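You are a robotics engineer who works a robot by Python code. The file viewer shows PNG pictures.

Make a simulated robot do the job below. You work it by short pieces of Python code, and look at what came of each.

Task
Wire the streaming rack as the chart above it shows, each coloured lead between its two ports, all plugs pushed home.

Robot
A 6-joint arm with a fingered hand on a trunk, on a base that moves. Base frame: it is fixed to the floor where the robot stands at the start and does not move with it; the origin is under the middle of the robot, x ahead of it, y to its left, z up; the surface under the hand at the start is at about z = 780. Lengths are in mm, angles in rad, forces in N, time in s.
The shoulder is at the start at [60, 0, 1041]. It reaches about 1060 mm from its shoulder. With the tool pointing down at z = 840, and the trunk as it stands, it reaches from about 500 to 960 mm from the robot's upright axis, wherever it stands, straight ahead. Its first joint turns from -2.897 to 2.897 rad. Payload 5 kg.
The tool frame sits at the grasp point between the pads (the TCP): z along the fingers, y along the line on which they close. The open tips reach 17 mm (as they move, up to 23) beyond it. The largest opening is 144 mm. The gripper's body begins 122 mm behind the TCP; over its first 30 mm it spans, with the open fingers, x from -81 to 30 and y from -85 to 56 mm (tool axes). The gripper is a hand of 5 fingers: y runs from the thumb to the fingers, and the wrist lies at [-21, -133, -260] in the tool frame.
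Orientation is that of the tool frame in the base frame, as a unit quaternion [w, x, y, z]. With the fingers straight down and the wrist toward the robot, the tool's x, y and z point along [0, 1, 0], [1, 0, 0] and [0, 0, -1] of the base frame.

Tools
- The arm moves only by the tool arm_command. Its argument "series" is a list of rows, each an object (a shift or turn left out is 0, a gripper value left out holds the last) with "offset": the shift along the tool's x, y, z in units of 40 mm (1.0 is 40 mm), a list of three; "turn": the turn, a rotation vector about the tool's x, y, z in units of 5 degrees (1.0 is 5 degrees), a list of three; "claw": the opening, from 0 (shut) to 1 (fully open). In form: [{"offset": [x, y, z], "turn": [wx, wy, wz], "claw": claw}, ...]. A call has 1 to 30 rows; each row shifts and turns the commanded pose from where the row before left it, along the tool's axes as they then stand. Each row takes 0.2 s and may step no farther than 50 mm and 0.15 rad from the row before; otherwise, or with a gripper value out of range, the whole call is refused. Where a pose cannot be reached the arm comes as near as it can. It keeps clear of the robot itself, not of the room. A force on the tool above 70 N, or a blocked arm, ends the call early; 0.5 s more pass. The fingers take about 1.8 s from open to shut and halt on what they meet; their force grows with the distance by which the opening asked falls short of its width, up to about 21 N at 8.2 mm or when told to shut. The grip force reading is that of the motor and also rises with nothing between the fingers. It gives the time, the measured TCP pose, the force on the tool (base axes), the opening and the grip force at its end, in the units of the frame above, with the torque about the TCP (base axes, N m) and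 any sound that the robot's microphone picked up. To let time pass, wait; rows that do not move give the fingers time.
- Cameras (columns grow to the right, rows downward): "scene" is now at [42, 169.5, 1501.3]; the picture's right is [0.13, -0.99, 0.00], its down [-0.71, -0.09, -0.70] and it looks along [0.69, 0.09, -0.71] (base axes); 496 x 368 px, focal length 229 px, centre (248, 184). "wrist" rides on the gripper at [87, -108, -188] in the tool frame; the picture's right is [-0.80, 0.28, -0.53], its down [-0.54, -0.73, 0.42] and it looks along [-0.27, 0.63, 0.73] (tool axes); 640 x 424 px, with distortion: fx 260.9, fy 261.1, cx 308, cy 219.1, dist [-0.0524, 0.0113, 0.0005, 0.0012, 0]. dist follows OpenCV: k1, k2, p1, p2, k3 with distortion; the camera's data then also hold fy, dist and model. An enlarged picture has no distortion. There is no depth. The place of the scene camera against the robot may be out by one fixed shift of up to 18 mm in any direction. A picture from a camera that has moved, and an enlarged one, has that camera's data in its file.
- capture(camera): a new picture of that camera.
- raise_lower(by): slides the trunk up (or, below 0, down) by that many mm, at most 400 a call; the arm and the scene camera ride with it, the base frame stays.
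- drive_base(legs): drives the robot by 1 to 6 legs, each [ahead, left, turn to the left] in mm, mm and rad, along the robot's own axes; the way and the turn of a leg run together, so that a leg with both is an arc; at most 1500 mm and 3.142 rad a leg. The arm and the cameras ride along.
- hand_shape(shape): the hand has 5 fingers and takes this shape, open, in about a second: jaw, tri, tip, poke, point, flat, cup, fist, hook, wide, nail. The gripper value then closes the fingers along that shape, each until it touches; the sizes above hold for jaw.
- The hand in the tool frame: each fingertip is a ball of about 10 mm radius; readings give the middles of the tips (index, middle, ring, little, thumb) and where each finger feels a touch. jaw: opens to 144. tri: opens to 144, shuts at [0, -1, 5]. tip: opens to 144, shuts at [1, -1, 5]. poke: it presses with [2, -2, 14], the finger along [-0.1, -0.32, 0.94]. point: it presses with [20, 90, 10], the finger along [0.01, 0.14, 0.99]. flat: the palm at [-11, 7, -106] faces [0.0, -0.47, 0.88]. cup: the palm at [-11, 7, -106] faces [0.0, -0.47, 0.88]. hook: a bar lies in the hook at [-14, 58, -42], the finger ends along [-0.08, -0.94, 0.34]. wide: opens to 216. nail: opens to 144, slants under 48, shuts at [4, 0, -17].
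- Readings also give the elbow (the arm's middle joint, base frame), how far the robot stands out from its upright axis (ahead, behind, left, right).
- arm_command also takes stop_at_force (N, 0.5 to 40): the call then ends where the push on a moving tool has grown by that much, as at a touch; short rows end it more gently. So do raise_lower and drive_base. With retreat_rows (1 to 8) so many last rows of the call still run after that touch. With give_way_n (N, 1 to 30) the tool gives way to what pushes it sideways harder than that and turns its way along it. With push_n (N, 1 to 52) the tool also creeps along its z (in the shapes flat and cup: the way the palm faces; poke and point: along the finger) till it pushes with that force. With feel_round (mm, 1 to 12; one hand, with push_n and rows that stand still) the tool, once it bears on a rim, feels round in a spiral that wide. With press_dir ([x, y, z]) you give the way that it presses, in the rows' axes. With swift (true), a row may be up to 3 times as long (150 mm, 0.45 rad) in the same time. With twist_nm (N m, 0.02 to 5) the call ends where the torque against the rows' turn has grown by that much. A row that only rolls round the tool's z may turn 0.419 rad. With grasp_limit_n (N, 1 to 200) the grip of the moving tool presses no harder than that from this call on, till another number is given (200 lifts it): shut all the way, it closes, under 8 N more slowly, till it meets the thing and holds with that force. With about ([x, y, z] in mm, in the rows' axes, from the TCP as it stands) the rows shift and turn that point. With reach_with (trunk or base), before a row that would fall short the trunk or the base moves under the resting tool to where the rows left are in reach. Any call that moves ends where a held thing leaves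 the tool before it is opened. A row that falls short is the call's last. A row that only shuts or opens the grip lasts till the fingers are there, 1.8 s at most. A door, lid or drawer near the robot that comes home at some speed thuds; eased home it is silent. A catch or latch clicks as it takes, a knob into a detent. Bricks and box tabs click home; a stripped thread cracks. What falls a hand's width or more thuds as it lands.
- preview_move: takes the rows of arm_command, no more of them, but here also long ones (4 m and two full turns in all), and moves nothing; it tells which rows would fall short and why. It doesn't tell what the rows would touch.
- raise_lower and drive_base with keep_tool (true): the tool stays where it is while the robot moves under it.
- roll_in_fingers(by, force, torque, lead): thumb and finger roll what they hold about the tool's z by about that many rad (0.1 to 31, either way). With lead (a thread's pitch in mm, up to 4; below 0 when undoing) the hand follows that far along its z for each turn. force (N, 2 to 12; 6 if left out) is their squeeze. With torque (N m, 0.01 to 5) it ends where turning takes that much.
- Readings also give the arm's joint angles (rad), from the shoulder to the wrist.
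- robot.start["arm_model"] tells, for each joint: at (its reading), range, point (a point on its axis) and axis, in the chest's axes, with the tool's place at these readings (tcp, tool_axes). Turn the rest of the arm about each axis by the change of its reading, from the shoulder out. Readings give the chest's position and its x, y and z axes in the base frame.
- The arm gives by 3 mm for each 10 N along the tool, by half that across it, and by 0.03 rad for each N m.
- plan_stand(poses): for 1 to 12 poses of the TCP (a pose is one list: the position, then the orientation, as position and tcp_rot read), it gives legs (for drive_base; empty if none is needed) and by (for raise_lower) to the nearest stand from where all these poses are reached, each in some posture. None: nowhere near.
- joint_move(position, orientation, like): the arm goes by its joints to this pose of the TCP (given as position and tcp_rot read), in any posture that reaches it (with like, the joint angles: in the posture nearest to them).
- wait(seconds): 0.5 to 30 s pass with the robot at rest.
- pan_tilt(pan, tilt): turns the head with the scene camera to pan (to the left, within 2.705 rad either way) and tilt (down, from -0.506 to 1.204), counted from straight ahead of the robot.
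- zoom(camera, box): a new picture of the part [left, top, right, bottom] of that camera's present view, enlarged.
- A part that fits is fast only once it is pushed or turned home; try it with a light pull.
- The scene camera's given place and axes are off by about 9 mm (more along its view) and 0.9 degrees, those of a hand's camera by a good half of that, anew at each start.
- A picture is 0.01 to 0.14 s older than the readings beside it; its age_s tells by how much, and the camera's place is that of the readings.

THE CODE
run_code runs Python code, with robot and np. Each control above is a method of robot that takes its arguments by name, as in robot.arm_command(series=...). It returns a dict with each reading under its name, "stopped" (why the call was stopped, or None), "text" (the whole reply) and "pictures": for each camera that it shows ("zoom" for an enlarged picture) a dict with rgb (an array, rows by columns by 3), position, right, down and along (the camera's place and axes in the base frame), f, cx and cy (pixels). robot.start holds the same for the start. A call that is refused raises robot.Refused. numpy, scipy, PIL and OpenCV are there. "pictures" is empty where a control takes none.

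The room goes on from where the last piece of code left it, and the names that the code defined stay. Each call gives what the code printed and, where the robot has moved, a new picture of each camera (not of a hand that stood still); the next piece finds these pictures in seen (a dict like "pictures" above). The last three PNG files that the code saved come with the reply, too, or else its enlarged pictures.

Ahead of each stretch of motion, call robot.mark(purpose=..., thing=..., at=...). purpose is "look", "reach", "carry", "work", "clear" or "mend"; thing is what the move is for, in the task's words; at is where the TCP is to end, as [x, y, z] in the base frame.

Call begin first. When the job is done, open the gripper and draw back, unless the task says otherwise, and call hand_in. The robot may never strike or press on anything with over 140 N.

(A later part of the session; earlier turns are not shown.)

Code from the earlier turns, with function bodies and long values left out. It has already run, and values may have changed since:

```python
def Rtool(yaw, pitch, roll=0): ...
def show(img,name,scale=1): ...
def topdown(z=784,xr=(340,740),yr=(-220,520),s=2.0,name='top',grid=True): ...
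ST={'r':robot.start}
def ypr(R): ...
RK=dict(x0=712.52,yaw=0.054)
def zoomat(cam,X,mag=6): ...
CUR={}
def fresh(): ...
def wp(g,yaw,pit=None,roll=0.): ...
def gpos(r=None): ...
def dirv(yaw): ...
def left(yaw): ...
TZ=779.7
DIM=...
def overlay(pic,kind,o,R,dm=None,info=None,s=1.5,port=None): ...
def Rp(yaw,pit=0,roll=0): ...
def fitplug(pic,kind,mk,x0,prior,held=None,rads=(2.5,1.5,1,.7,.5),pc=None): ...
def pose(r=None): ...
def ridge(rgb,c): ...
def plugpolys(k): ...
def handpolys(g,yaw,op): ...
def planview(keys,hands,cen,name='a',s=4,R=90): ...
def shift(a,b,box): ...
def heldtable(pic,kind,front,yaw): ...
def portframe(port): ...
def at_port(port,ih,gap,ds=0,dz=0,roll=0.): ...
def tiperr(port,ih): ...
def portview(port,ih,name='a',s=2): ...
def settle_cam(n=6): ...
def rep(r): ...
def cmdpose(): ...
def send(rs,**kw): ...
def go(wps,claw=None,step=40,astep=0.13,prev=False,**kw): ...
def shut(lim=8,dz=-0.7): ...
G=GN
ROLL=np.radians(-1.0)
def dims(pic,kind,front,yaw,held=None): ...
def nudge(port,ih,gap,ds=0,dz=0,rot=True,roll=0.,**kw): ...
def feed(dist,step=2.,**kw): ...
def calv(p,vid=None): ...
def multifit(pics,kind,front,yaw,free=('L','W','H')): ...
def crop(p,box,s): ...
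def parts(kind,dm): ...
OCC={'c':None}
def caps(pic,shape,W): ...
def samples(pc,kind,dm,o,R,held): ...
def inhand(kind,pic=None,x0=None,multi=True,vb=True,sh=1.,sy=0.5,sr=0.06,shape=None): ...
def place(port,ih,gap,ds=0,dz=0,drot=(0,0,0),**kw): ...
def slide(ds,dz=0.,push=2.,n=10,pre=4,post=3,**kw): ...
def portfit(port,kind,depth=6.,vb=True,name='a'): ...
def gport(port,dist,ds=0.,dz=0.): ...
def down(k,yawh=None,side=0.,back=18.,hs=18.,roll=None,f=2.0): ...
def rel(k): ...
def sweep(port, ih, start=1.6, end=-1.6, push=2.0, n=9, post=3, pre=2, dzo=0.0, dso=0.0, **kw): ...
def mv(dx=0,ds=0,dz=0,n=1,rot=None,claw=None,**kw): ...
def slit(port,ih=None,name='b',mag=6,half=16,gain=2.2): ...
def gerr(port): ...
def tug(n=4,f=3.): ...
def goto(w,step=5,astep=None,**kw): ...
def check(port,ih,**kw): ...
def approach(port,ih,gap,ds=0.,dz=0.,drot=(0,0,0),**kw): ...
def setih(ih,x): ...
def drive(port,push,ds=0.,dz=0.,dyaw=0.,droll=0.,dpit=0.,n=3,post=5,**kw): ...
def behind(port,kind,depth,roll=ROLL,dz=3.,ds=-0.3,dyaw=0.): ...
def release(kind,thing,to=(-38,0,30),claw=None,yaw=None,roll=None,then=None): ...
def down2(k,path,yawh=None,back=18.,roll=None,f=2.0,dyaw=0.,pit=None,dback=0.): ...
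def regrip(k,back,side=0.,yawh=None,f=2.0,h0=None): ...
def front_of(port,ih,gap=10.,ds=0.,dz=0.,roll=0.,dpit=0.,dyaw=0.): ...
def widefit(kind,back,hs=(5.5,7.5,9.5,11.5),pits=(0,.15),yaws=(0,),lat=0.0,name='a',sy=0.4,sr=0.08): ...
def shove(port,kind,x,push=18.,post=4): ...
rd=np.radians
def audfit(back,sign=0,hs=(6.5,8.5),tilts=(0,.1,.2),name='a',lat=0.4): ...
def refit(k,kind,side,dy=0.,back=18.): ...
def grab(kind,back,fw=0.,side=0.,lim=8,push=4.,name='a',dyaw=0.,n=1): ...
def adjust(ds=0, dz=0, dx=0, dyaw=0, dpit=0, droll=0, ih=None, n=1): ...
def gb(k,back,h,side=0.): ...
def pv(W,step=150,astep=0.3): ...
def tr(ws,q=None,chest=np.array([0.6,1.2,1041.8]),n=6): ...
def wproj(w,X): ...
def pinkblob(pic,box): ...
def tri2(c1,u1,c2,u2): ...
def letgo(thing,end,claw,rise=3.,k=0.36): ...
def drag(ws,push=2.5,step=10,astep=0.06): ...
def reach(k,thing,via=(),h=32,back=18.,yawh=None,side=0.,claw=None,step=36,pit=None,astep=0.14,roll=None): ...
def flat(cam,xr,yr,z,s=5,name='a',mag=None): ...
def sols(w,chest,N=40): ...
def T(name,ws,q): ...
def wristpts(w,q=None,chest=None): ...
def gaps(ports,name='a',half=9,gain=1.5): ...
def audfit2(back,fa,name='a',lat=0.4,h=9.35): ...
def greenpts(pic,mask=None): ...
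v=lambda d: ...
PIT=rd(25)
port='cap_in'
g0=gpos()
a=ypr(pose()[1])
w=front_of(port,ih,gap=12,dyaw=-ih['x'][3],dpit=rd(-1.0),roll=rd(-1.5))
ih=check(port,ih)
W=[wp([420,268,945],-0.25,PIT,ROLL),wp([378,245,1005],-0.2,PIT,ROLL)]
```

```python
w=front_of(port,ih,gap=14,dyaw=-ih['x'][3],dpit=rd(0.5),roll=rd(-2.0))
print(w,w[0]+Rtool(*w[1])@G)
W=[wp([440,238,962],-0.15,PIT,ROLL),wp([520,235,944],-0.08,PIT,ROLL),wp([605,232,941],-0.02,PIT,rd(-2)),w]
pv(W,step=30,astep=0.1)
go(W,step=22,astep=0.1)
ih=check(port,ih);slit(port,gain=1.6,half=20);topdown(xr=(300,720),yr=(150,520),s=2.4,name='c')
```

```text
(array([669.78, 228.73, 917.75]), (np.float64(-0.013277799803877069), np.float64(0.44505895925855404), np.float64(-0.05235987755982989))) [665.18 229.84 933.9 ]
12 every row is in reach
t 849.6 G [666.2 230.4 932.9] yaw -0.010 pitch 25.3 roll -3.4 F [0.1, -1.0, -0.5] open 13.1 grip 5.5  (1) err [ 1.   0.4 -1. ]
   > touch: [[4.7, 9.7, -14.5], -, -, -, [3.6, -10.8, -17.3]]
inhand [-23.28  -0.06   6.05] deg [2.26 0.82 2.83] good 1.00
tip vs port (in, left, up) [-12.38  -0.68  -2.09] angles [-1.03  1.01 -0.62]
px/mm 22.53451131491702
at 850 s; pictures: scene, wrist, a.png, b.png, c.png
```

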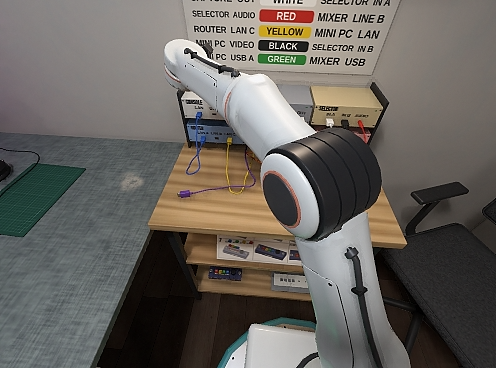

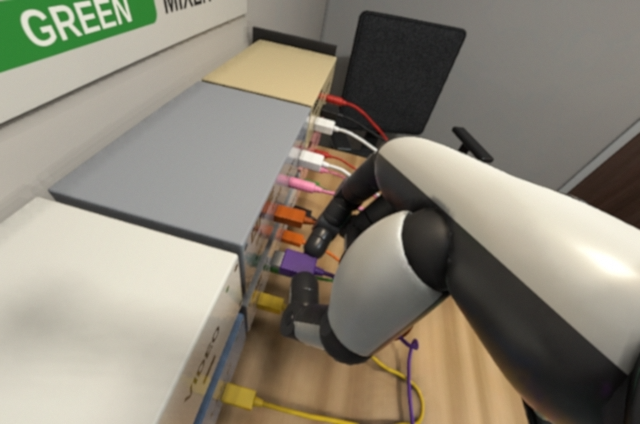

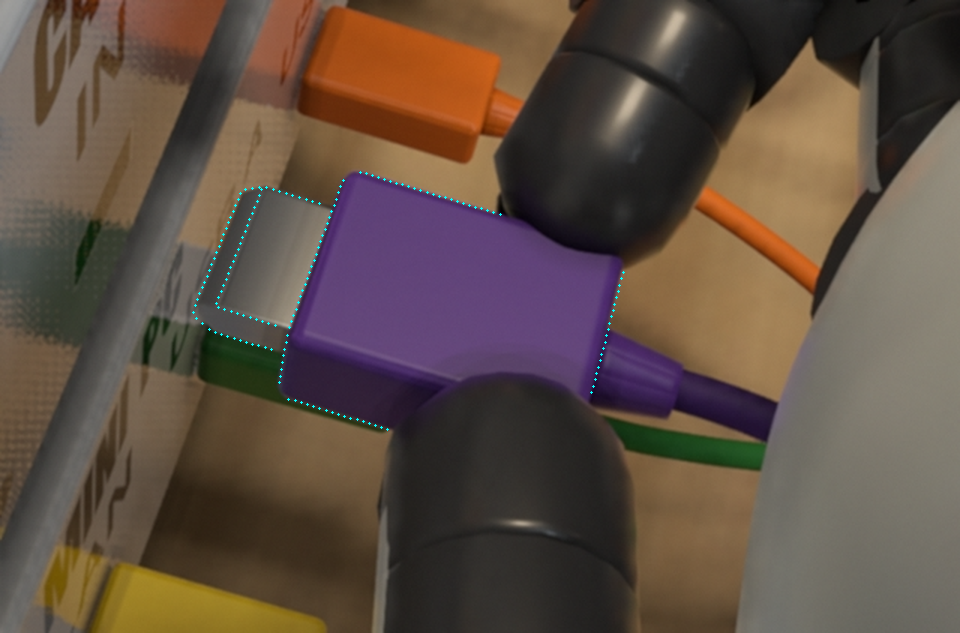

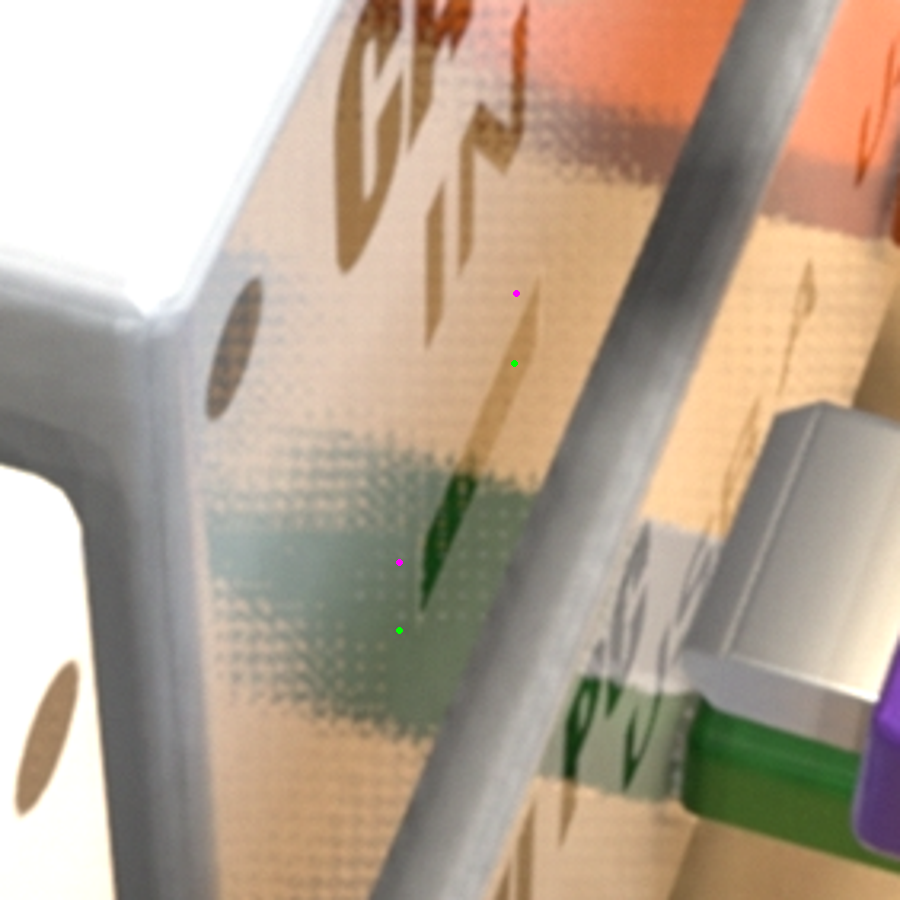

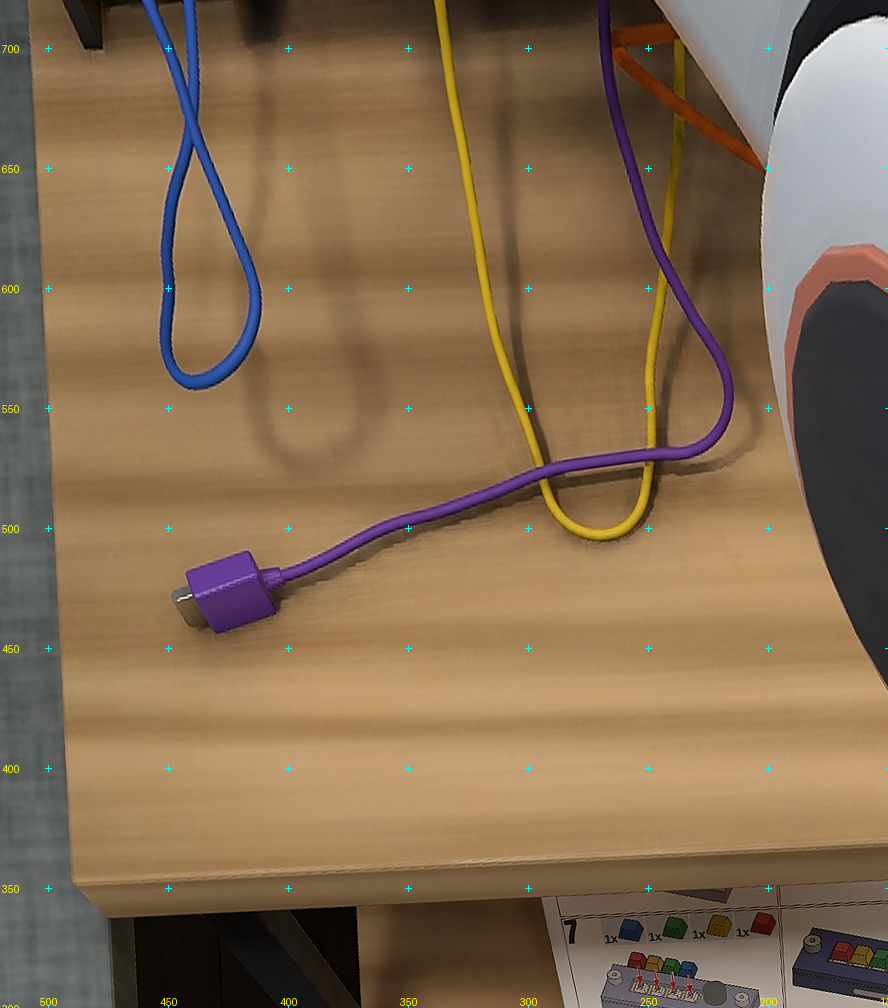

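```python
adjust(dx=9.0,ds=-0.4,dz=1.5,dyaw=rd(1.0),dpit=rd(-0.7),droll=rd(0.4),ih=ih,n=2)
ih=check(port,ih);slit(port,gain=1.6,half=16)
```

```text
t 850.7 G [676.7 231.  932.9] yaw 0.004 pitch 24.6 roll -2.8 F [1.0, -0.2, -0.3] open 13.4 grip 4.9  (1) err [ 2.3  1.7 -2.9]
   > touch: [[4.4, 8.7, -16.3], -, -, -, [4.6, -10.8, -17.2]]
inhand [-23.14  -0.01   6.22] deg [2.25 1.68 2.59] good 0.99
tip vs port (in, left, up) [-2.   -0.09 -2.23] angles [-0.27  1.13 -0.2 ]
px/mm 28.366530157388894
at 851 s; pictures: scene, wrist, a.png, b.png
```

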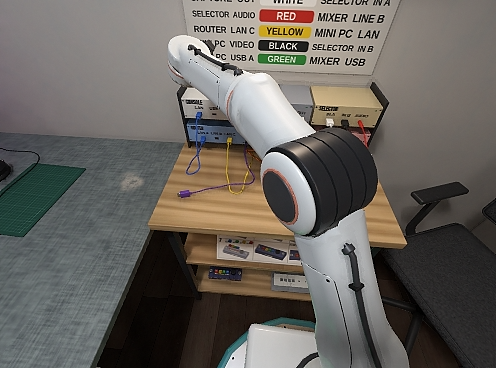

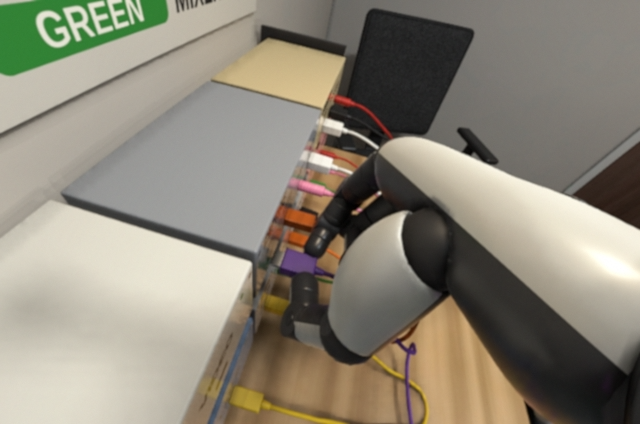

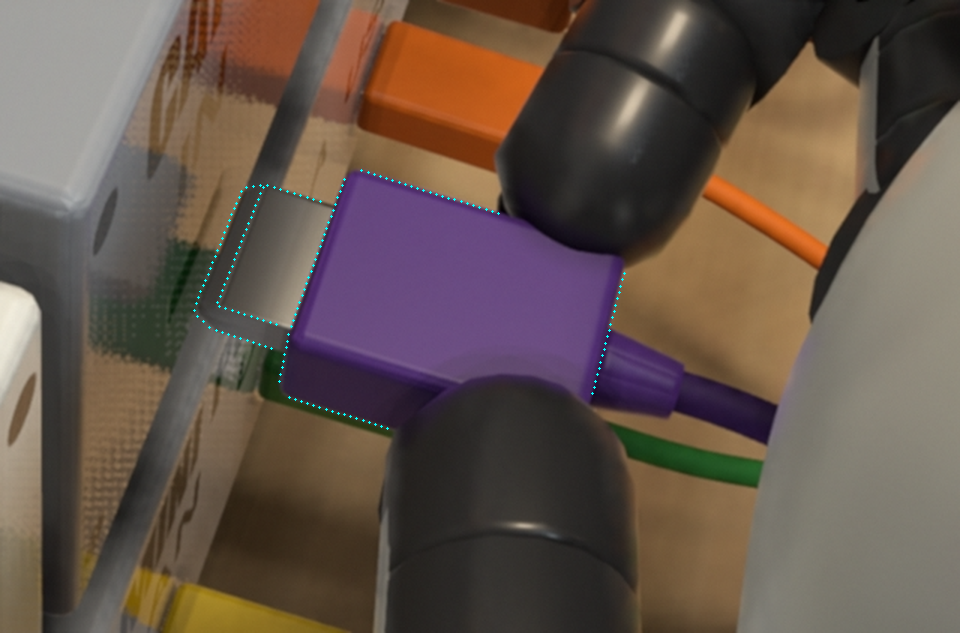

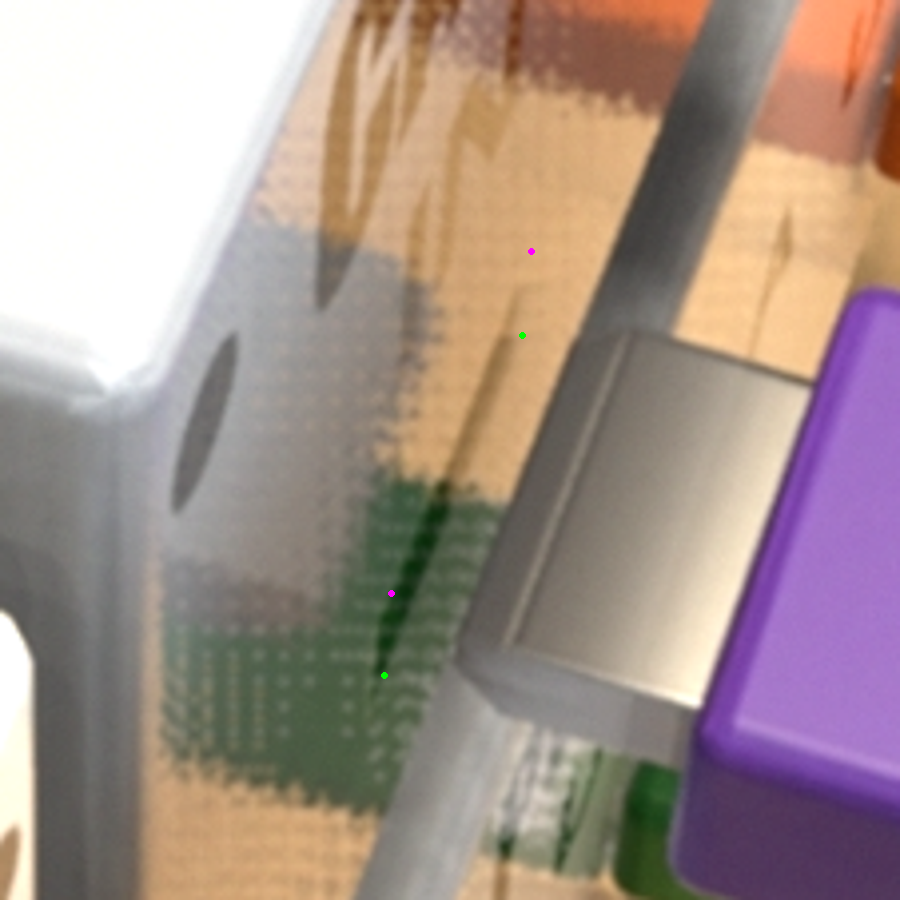

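```python
robot.mark(purpose='work',thing='purple plug into capture IN',at=[float(x) for x in pose()[0]+dirv(RK['yaw'])*11])
r=drive(port,4,ds=0.2,dz=0.7,post=7)
fresh();tiperr(port,ih);x=portfit(port,'hdmi',3.)
```

```text
t 853.2 G [680.8 229.4 937. ] yaw 0.002 pitch 24.7 roll -2.9 F [-2.6, -0.4, 0.8] open 13.3 grip 11.4  (1) err 
   > mean force: [-1.94, 0.08, 0.5]
   > touch: [[3.0, 9.0, -15.4], -, -, -, [2.8, -11.0, -16.8]]
tip vs port (in, left, up) [ 2.   -2.02  1.96] angles [-0.37  1.27 -0.27]
in port: depth 1.1 of 9.3, left -1.6 up 1.0 deg [ 0.94 -0.61  0.12] good 1.00
at 853 s; pictures: scene, wrist, a.png
```

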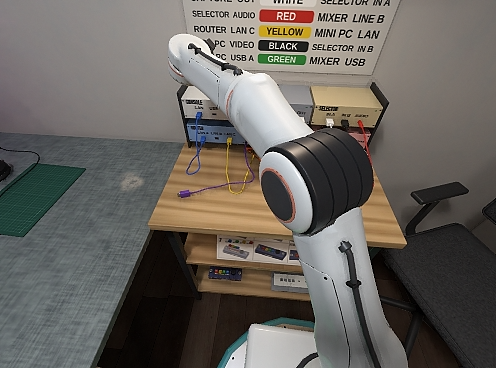

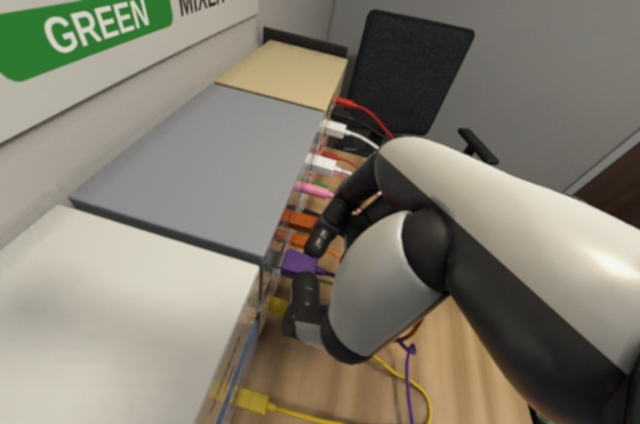

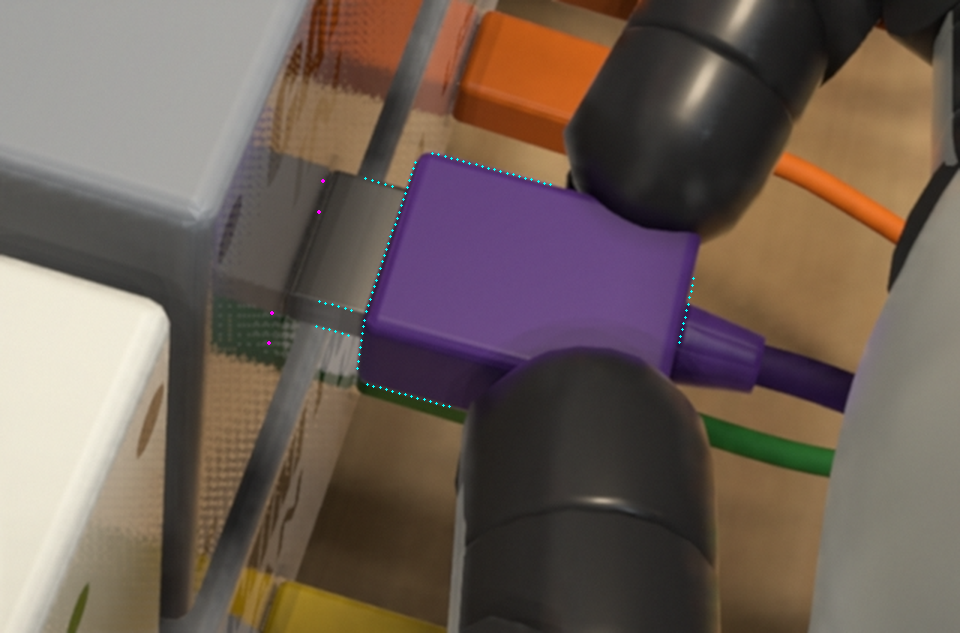

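```python
slit(port,gain=2.2,half=16);ih2=inhand('hdmi',x0=ih['x']);tiperr(port,ih2);print(ST['r']['text'])
```

```text
px/mm 28.14347038693899
inhand [-22.42   0.12   6.14] deg [3.54 0.53 2.08] good 0.85
tip vs port (in, left, up) [ 1.17 -1.51  1.35] angles [ 0.87  0.06 -0.77]
time: 853.2
position: [686.6, 230.8, 918.7]
tcp_rot: [0.023, 0.976, 0.007, 0.214]
contact_force: [-2.6, -0.4, 0.8]
mean force: [-1.94, 0.08, 0.5]
torque: [-0.05, -0.01, -0.01]
opening: 13.3
grasp_force: 11.4
shape: nail
fingertips: [[3.2, 16.4, -16.0], [-12.3, -3.4, -84.0], [-36.6, -6.8, -93.2], [-53.0, -7.2, -99.9], [3.3, -19.9, -18.3]]
touch: [[3.0, 9.0, -15.4], -, -, -, [2.8, -11.0, -16.8]]
joint angles: [-0.644, 0.52, 0.0, 1.121, -1.454, 2.004, 1.688]
elbow: [228.2, 127.1, 1133.2]
joints allow a turn about the tool's z of: [0.698, -1.745]
trunk travel left (down, up): [-252.0, 338.0]
robot x, y, heading: [0.3, 3.3, -0.001]
stands out: [699.0, 319.0, 431.0, 319.0]
chest position: [0.6, 1.4, 843.2]
chest axes: [[1.0, 0.0, -0.0008], [0.0, 1.0, -0.0013], [0.0008, 0.0013, 1.0]]
head pan, tilt: [0.129, 0.796]
at 853 s; pictures: b.png
```

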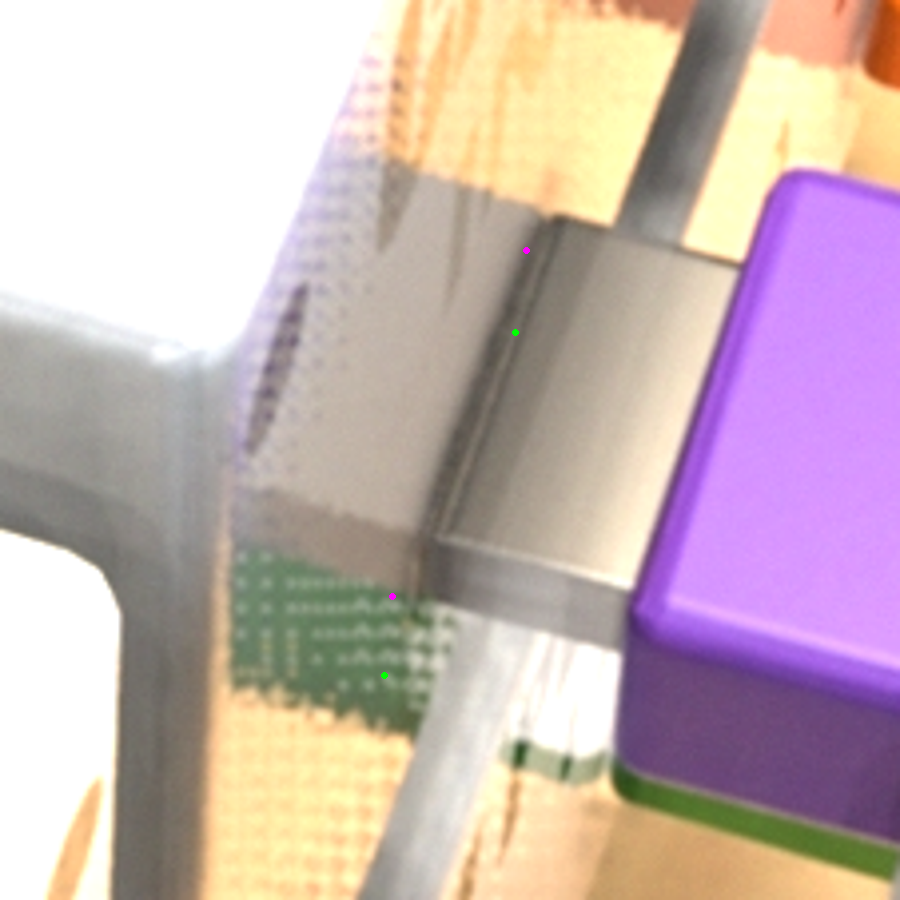

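```python
r=drive(port,10,ds=0.2,dz=-0.3,n=1,post=6,grasp_limit_n=16)
x=portfit(port,'hdmi',5.);print(ST['r']['torque'])
```

```text
t 854.9 G [684.7 231.9 936.6] yaw 0.001 pitch 24.8 roll -2.9 F [-9.6, -2.0, 3.4] open 13.1 grip 15.9  (1) err 
   > mean force: [-6.67, -0.7, 1.56]
   > touch: [[3.4, 10.1, -13.9], -, -, -, [2.6, -11.4, -15.5]]
in port: depth 4.7 of 9.3, left -0.0 up 0.2 deg [-0.1  -0.75  0.09] good 1.00
[-0.05, -0.12, -0.14]
at 855 s; pictures: scene, wrist, a.png
```

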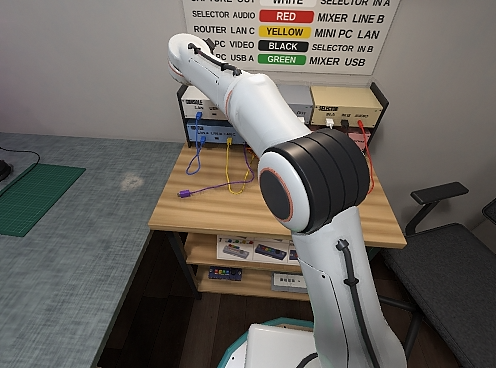

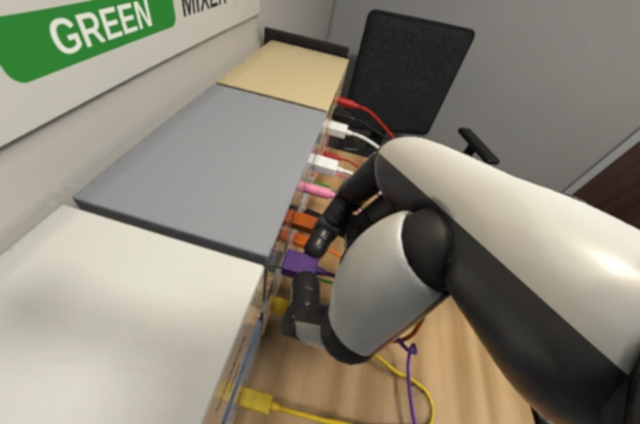

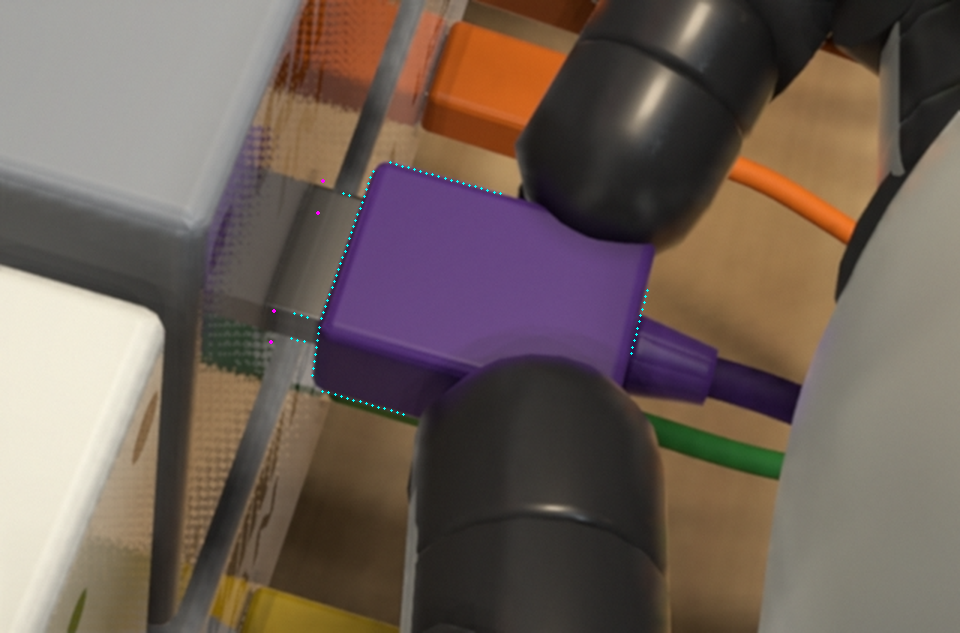

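```python
r=drive(port,17,ds=0.3,dz=0.0,n=1,post=8,grasp_limit_n=200)
x=portfit(port,'hdmi',8.);print(ST['r']['torque'])
```

```text
t 856.9 G [690.  232.  937.8] yaw 0.001 pitch 24.8 roll -2.8 F [-9.4, -0.8, 2.0] open 13.7 grip 21.0  (1) err 
   > mean force: [-11.44, -1.7, 2.16]
   > touch: [[1.8, 9.6, -12.7], -, -, -, [0.5, -11.6, -14.2]]
   > heard: snap
in port: depth 8.6 of 9.3, left -0.8 up -0.1 deg [ 0.12 -1.41  0.01] good 0.96
[-0.03, -0.11, -0.06]
at 857 s; pictures: scene, wrist, a.png
```

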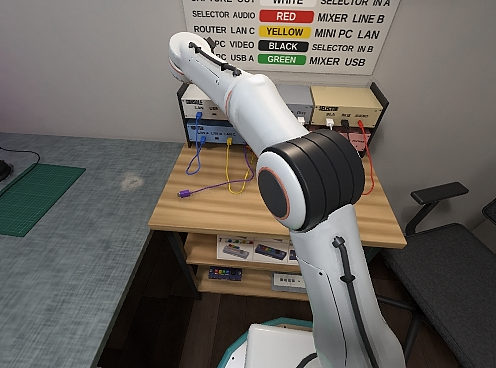

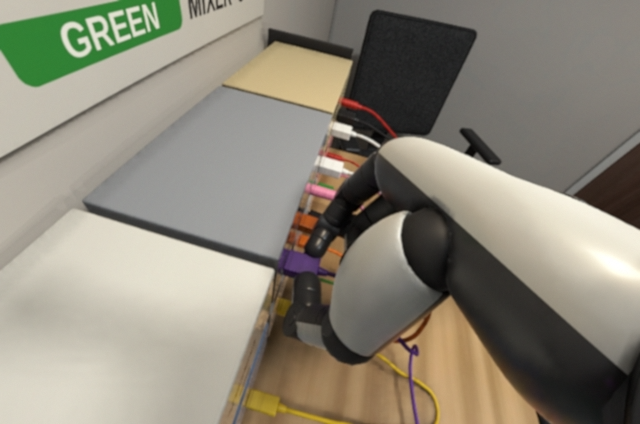

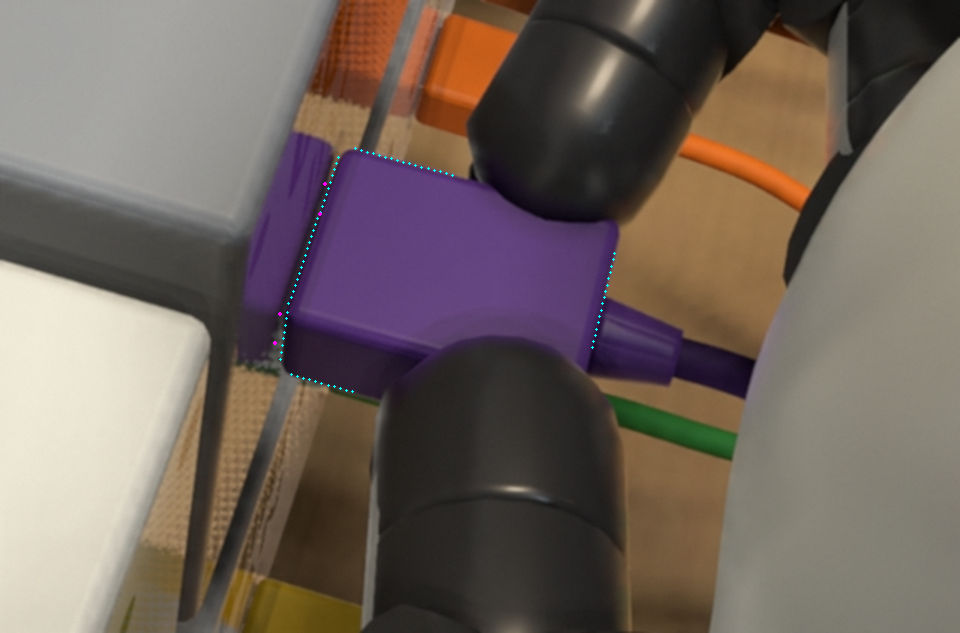

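```python
r=drive(port,17,ds=0.3,dz=-0.3,n=1,post=3)
fresh();gaps(['cap_in','cap_usb','rt_c','pc_lan','con_lan','rt_a'],name='a')
p=zoomat('scene',[468,422,790],6);show(p['rgb'],'b',2)
```

```text
t 858.0 G [691.5 232.4 935.2] yaw 0.001 pitch 24.9 roll -2.7 F [-15.1, -1.1, 2.9] open 13.8 grip 20.7  (1) err 
   > mean force: [-14.54, -1.97, 2.35]
   > touch: [[2.1, 9.2, -13.2], -, -, -, [0.0, -11.8, -14.0]]
at 858 s; pictures: scene, wrist, a.png, b.png
```

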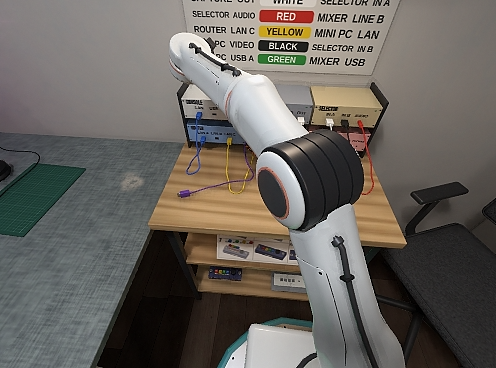

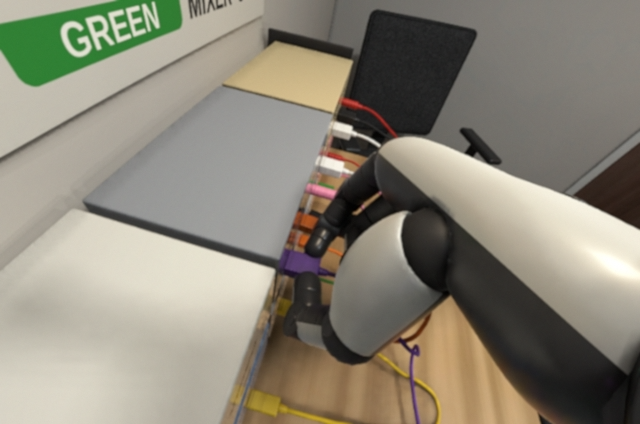

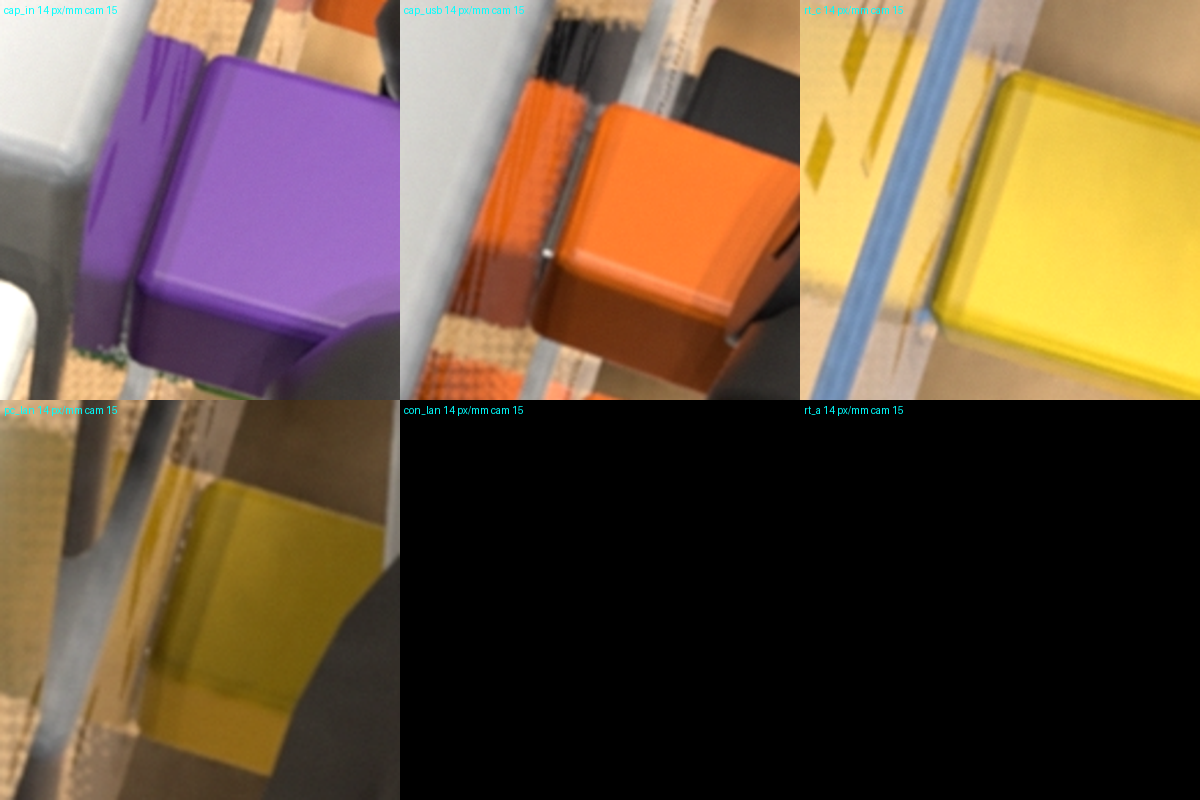

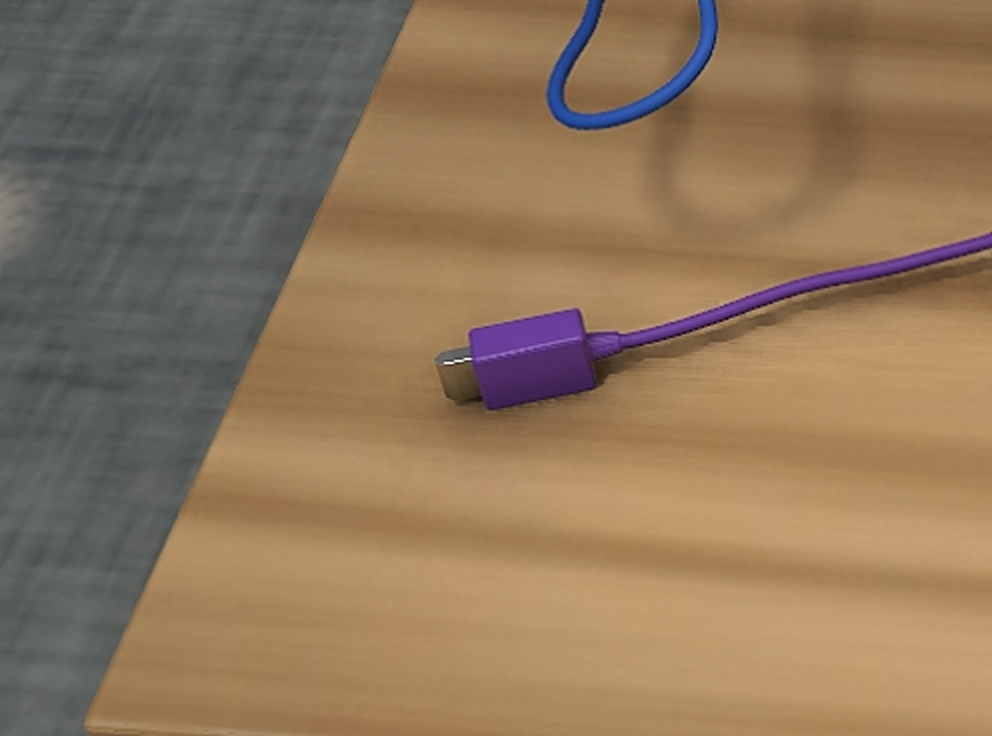

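```python
def sidefit(cen,yaw,cam='wrist',roll=-np.pi/2,mag=6):
    dm=DIM['hdmi'];c=np.array([cen[0],cen[1],TZ+dm['W']/2]);pic=zoomat(cam,c+dirv(yaw)*4,mag);best=None
    mk=lambda x:(x[:3],Rp(*x[3:]),dm)
    for dx,dy in((0,0),(3,0),(-3,0),(0,3),(0,-3),(0,6),(0,-6)):
        x0=np.r_[c+dirv(yaw)*(14+dx)+left(yaw)*dy,yaw,0,roll];sig=np.array([10,10,.4,.3,.03,.05])
        x,inf=fitplug(pic,'hdmi',mk,x0,lambda x:(x-x0)/sig,rads=(3,2,1.5,1,.7,.5))
        if best is None or inf['good']>best[1]['good']+.01: best=(x,inf)
        if inf['good']>0.93: break
    x,inf=best;print('front',x[:3],'yaw %.3f pitch %.1f roll %.1f good %.2f'%(x[3],*np.degrees(x[4:]),inf['good']))
    return dict(front=x[:3],yaw=x[3],x=x,kind='hdmi',im=overlay(pic,'hdmi',*mk(x),inf,s=1))
OCC['c']=None
k=sidefit((468,422),1.86,cam='scene');show(np.array(k['im']),'a',1.6)
PIT=rd(25);yh=k['yaw']-0.06
W=[wp([655,232,972],0.0,PIT,ROLL),wp([560,262,965],0.45,PIT,ROLL),wp([475,335,910],1.2,PIT,ROLL),wp(gb(k,23,48,22),yh,PIT,ROLL),wp(gb(k,23,11,-16),yh,PIT,ROLL)]
pv(W,step=60,astep=0.14)
qc=np.array(ST['r']['joint angles']) if 'joint angles' in ST['r'] else None
print([x for x in ST['r'].keys()])
```

```text
front [463.82 434.   789.42] yaw 1.956 pitch -0.3 roll -95.4 good 0.48
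17 every row is in reach
['stopped', 'text', 'time', 'position', 'tcp_rot', 'contact_force', 'mean force', 'torque', 'opening', 'grasp_force', 'shape', 'fingertips', 'touch', 'joint angles', 'elbow', "joints allow a turn about the tool's z of", 'trunk travel left (down, up)', 'robot x, y, heading', 'stands out', 'chest position', 'chest axes', 'head pan, tilt', 'pictures']
at 858 s; pictures: scene, wrist, a.png
```

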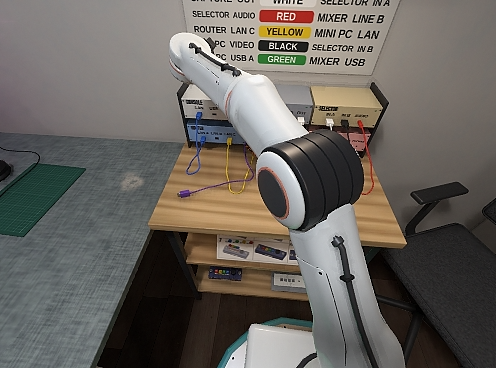

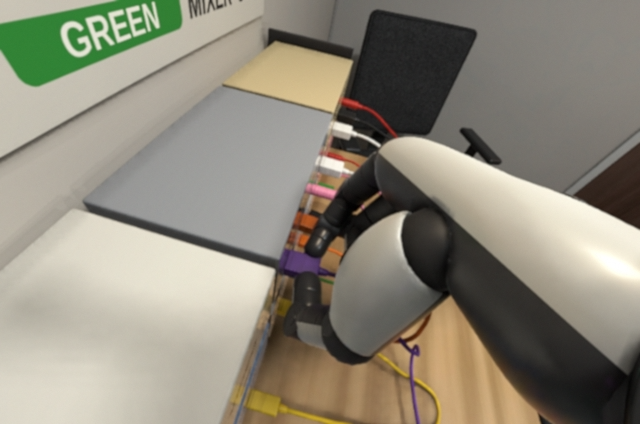

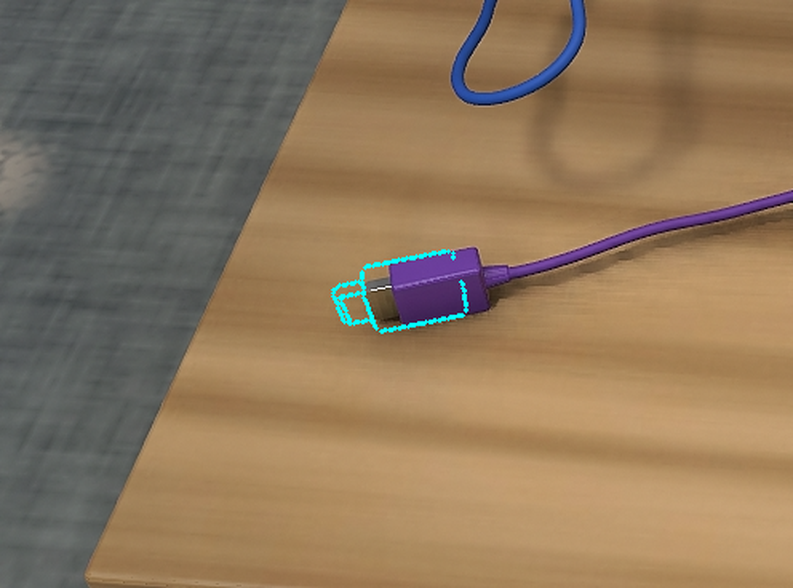

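```python
k=sidefit((471,414),1.88,cam='scene')
g0,a=letgo('purple plug',[655,232,972],26,rise=4.5)
Rr=Rp(RK['yaw'])
go([wp(g0+Rr@[-4,1,14],a[0],a[1],a[2]),wp(g0+Rr@[-38,2,35],0.03,PIT,ROLL)],step=16,claw=26)
gaps(['cap_in','cap_usb','rt_c'],name='c')
yh=k['yaw']-0.06
robot.mark(purpose='reach',thing='purple lead, second end',at=[float(x) for x in wp(gb(k,21,17,-14),yh,PIT,ROLL)[0]])
go([wp([560,262,965],0.45,PIT,ROLL),wp([465,335,910],1.2,PIT,ROLL),wp([440,385,865],1.65,PIT,ROLL),wp(gb(k,21,46,30),yh,PIT,ROLL)],step=32,astep=0.14,claw=44)
fresh();OCC['c']=None;k=sidefit(k['front']-14*dirv(k['yaw']),k['yaw']);rel(k);show(np.array(k['im']),'a',1.2);show(CUR['wrist']['rgb'],'b',1.6)
```

```text
front [466.67 426.8  789.34] yaw 2.001 pitch 1.9 roll -95.3 good 0.85
t 860.1 G [691.7 231.1 939. ] yaw 0.004 pitch 24.7 roll -2.9 F [-0.2, -0.7, 0.0] open 28.8 grip 0.0  (1) err [ 5.2 -1.1 -0.8]
t 861.6 G [653.5 231.8 975.8] yaw 0.033 pitch 25.2 roll -1.1 F [-0.7, 0.3, 0.3] open 27.9 grip 0.1  (1) err [-0.2  0.5  1.9]
t 865.1 G [447.2 395.9 825.5] yaw 1.945 pitch 25.1 roll -0.8 F [0.2, -0.9, 0.4] open 42.1 grip 0.1  (1) err [-1.   0.7 -0.2]
front [466.29 428.5  789.57] yaw 2.028 pitch 1.0 roll -91.4 good 0.55
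G vs plug: back 20.8 left 31.5 dyaw -0.083
at 865 s; pictures: scene, wrist, c.png, a.png, b.png
```

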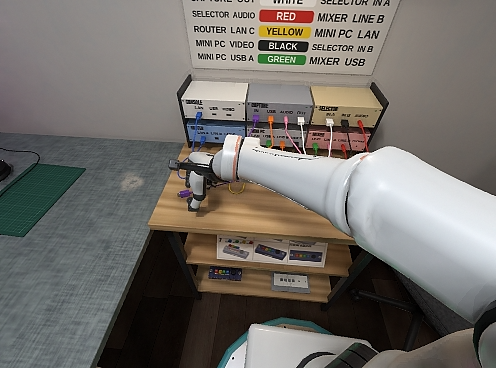

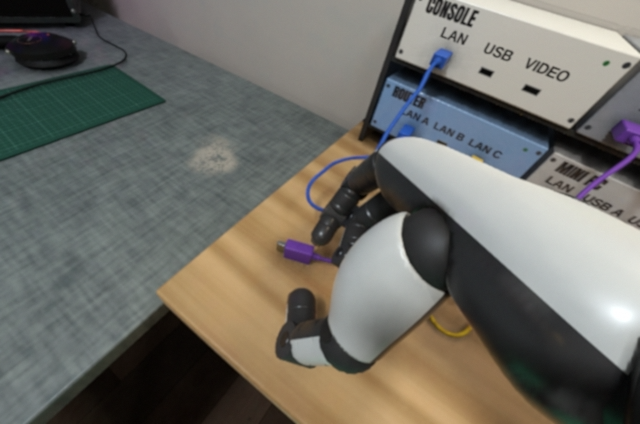

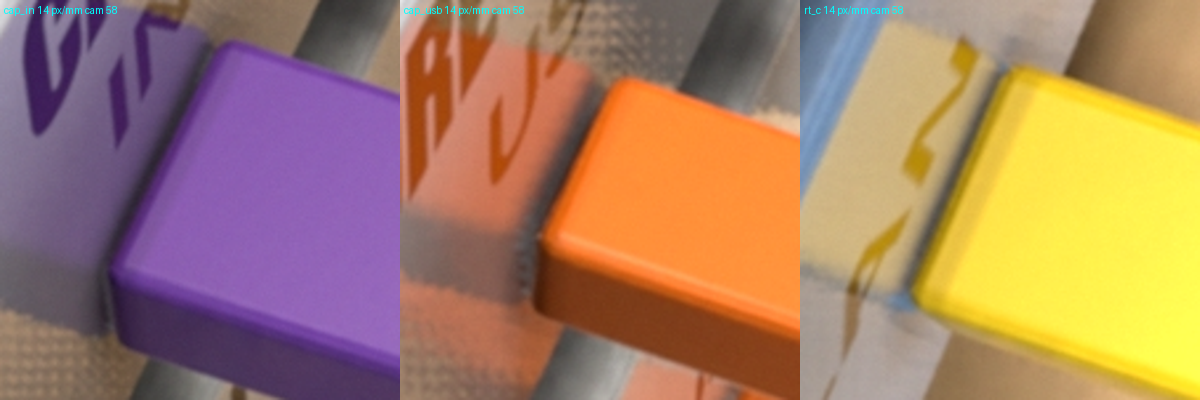

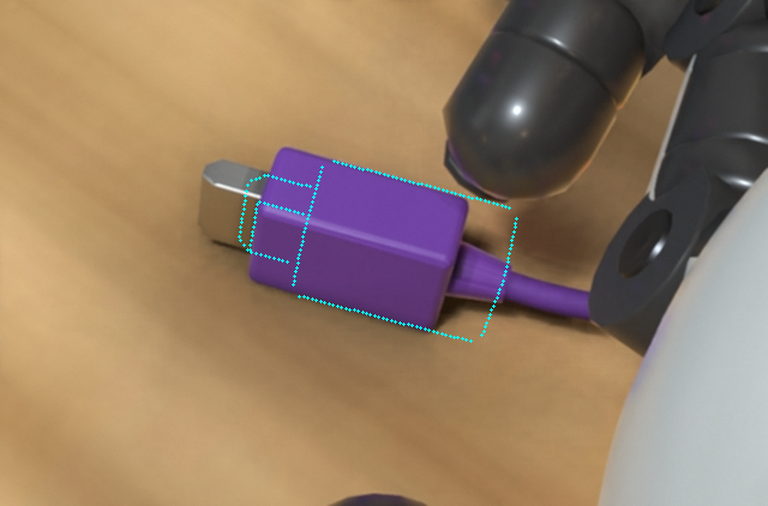

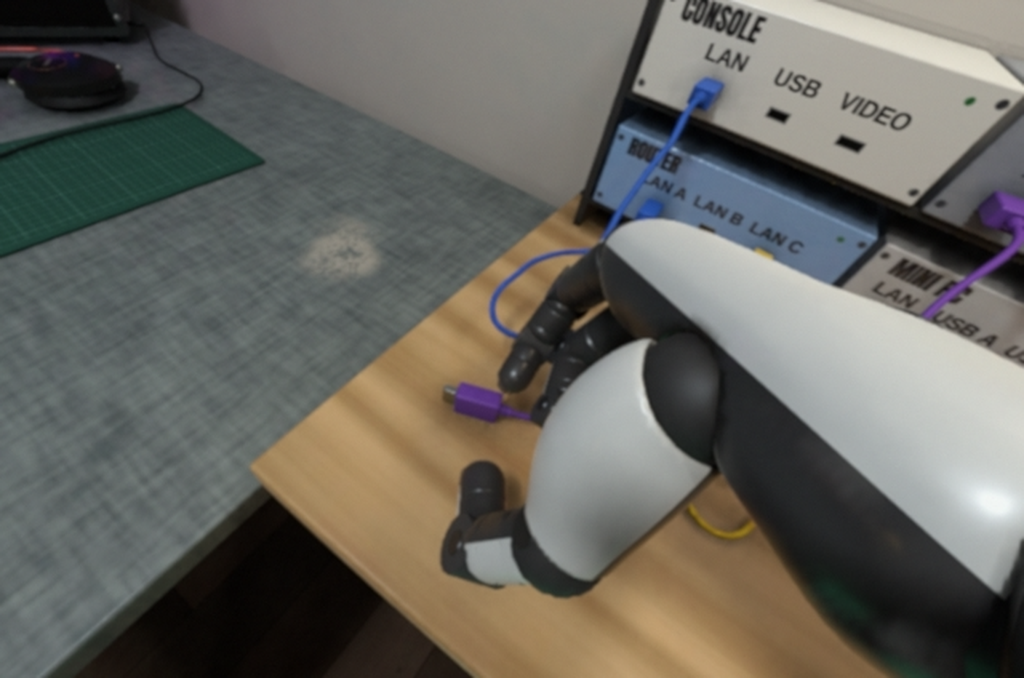

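```python
k=sidefit(k['front']-7*dirv(k['yaw']),k['yaw']);rel(k);show(np.array(k['im']),'a',1.2)
p=zoomat('scene',[490,410,830],5);show(p['rgb'],'b',2)
print(ST['r']['fingertips'],ST['r']['touch'],ST['r']["joints allow a turn about the tool's z of"])
p2=zoomat('wrist',[510,410,830],3);show(p2['rgb'],'c',1.5)
```

```text
front [463.9  434.87 789.4 ] yaw 1.987 pitch -0.2 roll -91.2 good 0.95
G vs plug: back 28.9 left 31.0 dyaw -0.042
Traceback (most recent call last):
  File "code438", line 3, in <module>
    print(ST['r']['fingertips'],ST['r']['touch'],ST['r']["joints allow a turn about the tool's z of"])
                                ~~~~~~~^^^^^^^^^
KeyError: 'touch'
at 865 s; pictures: a.png, b.png
```

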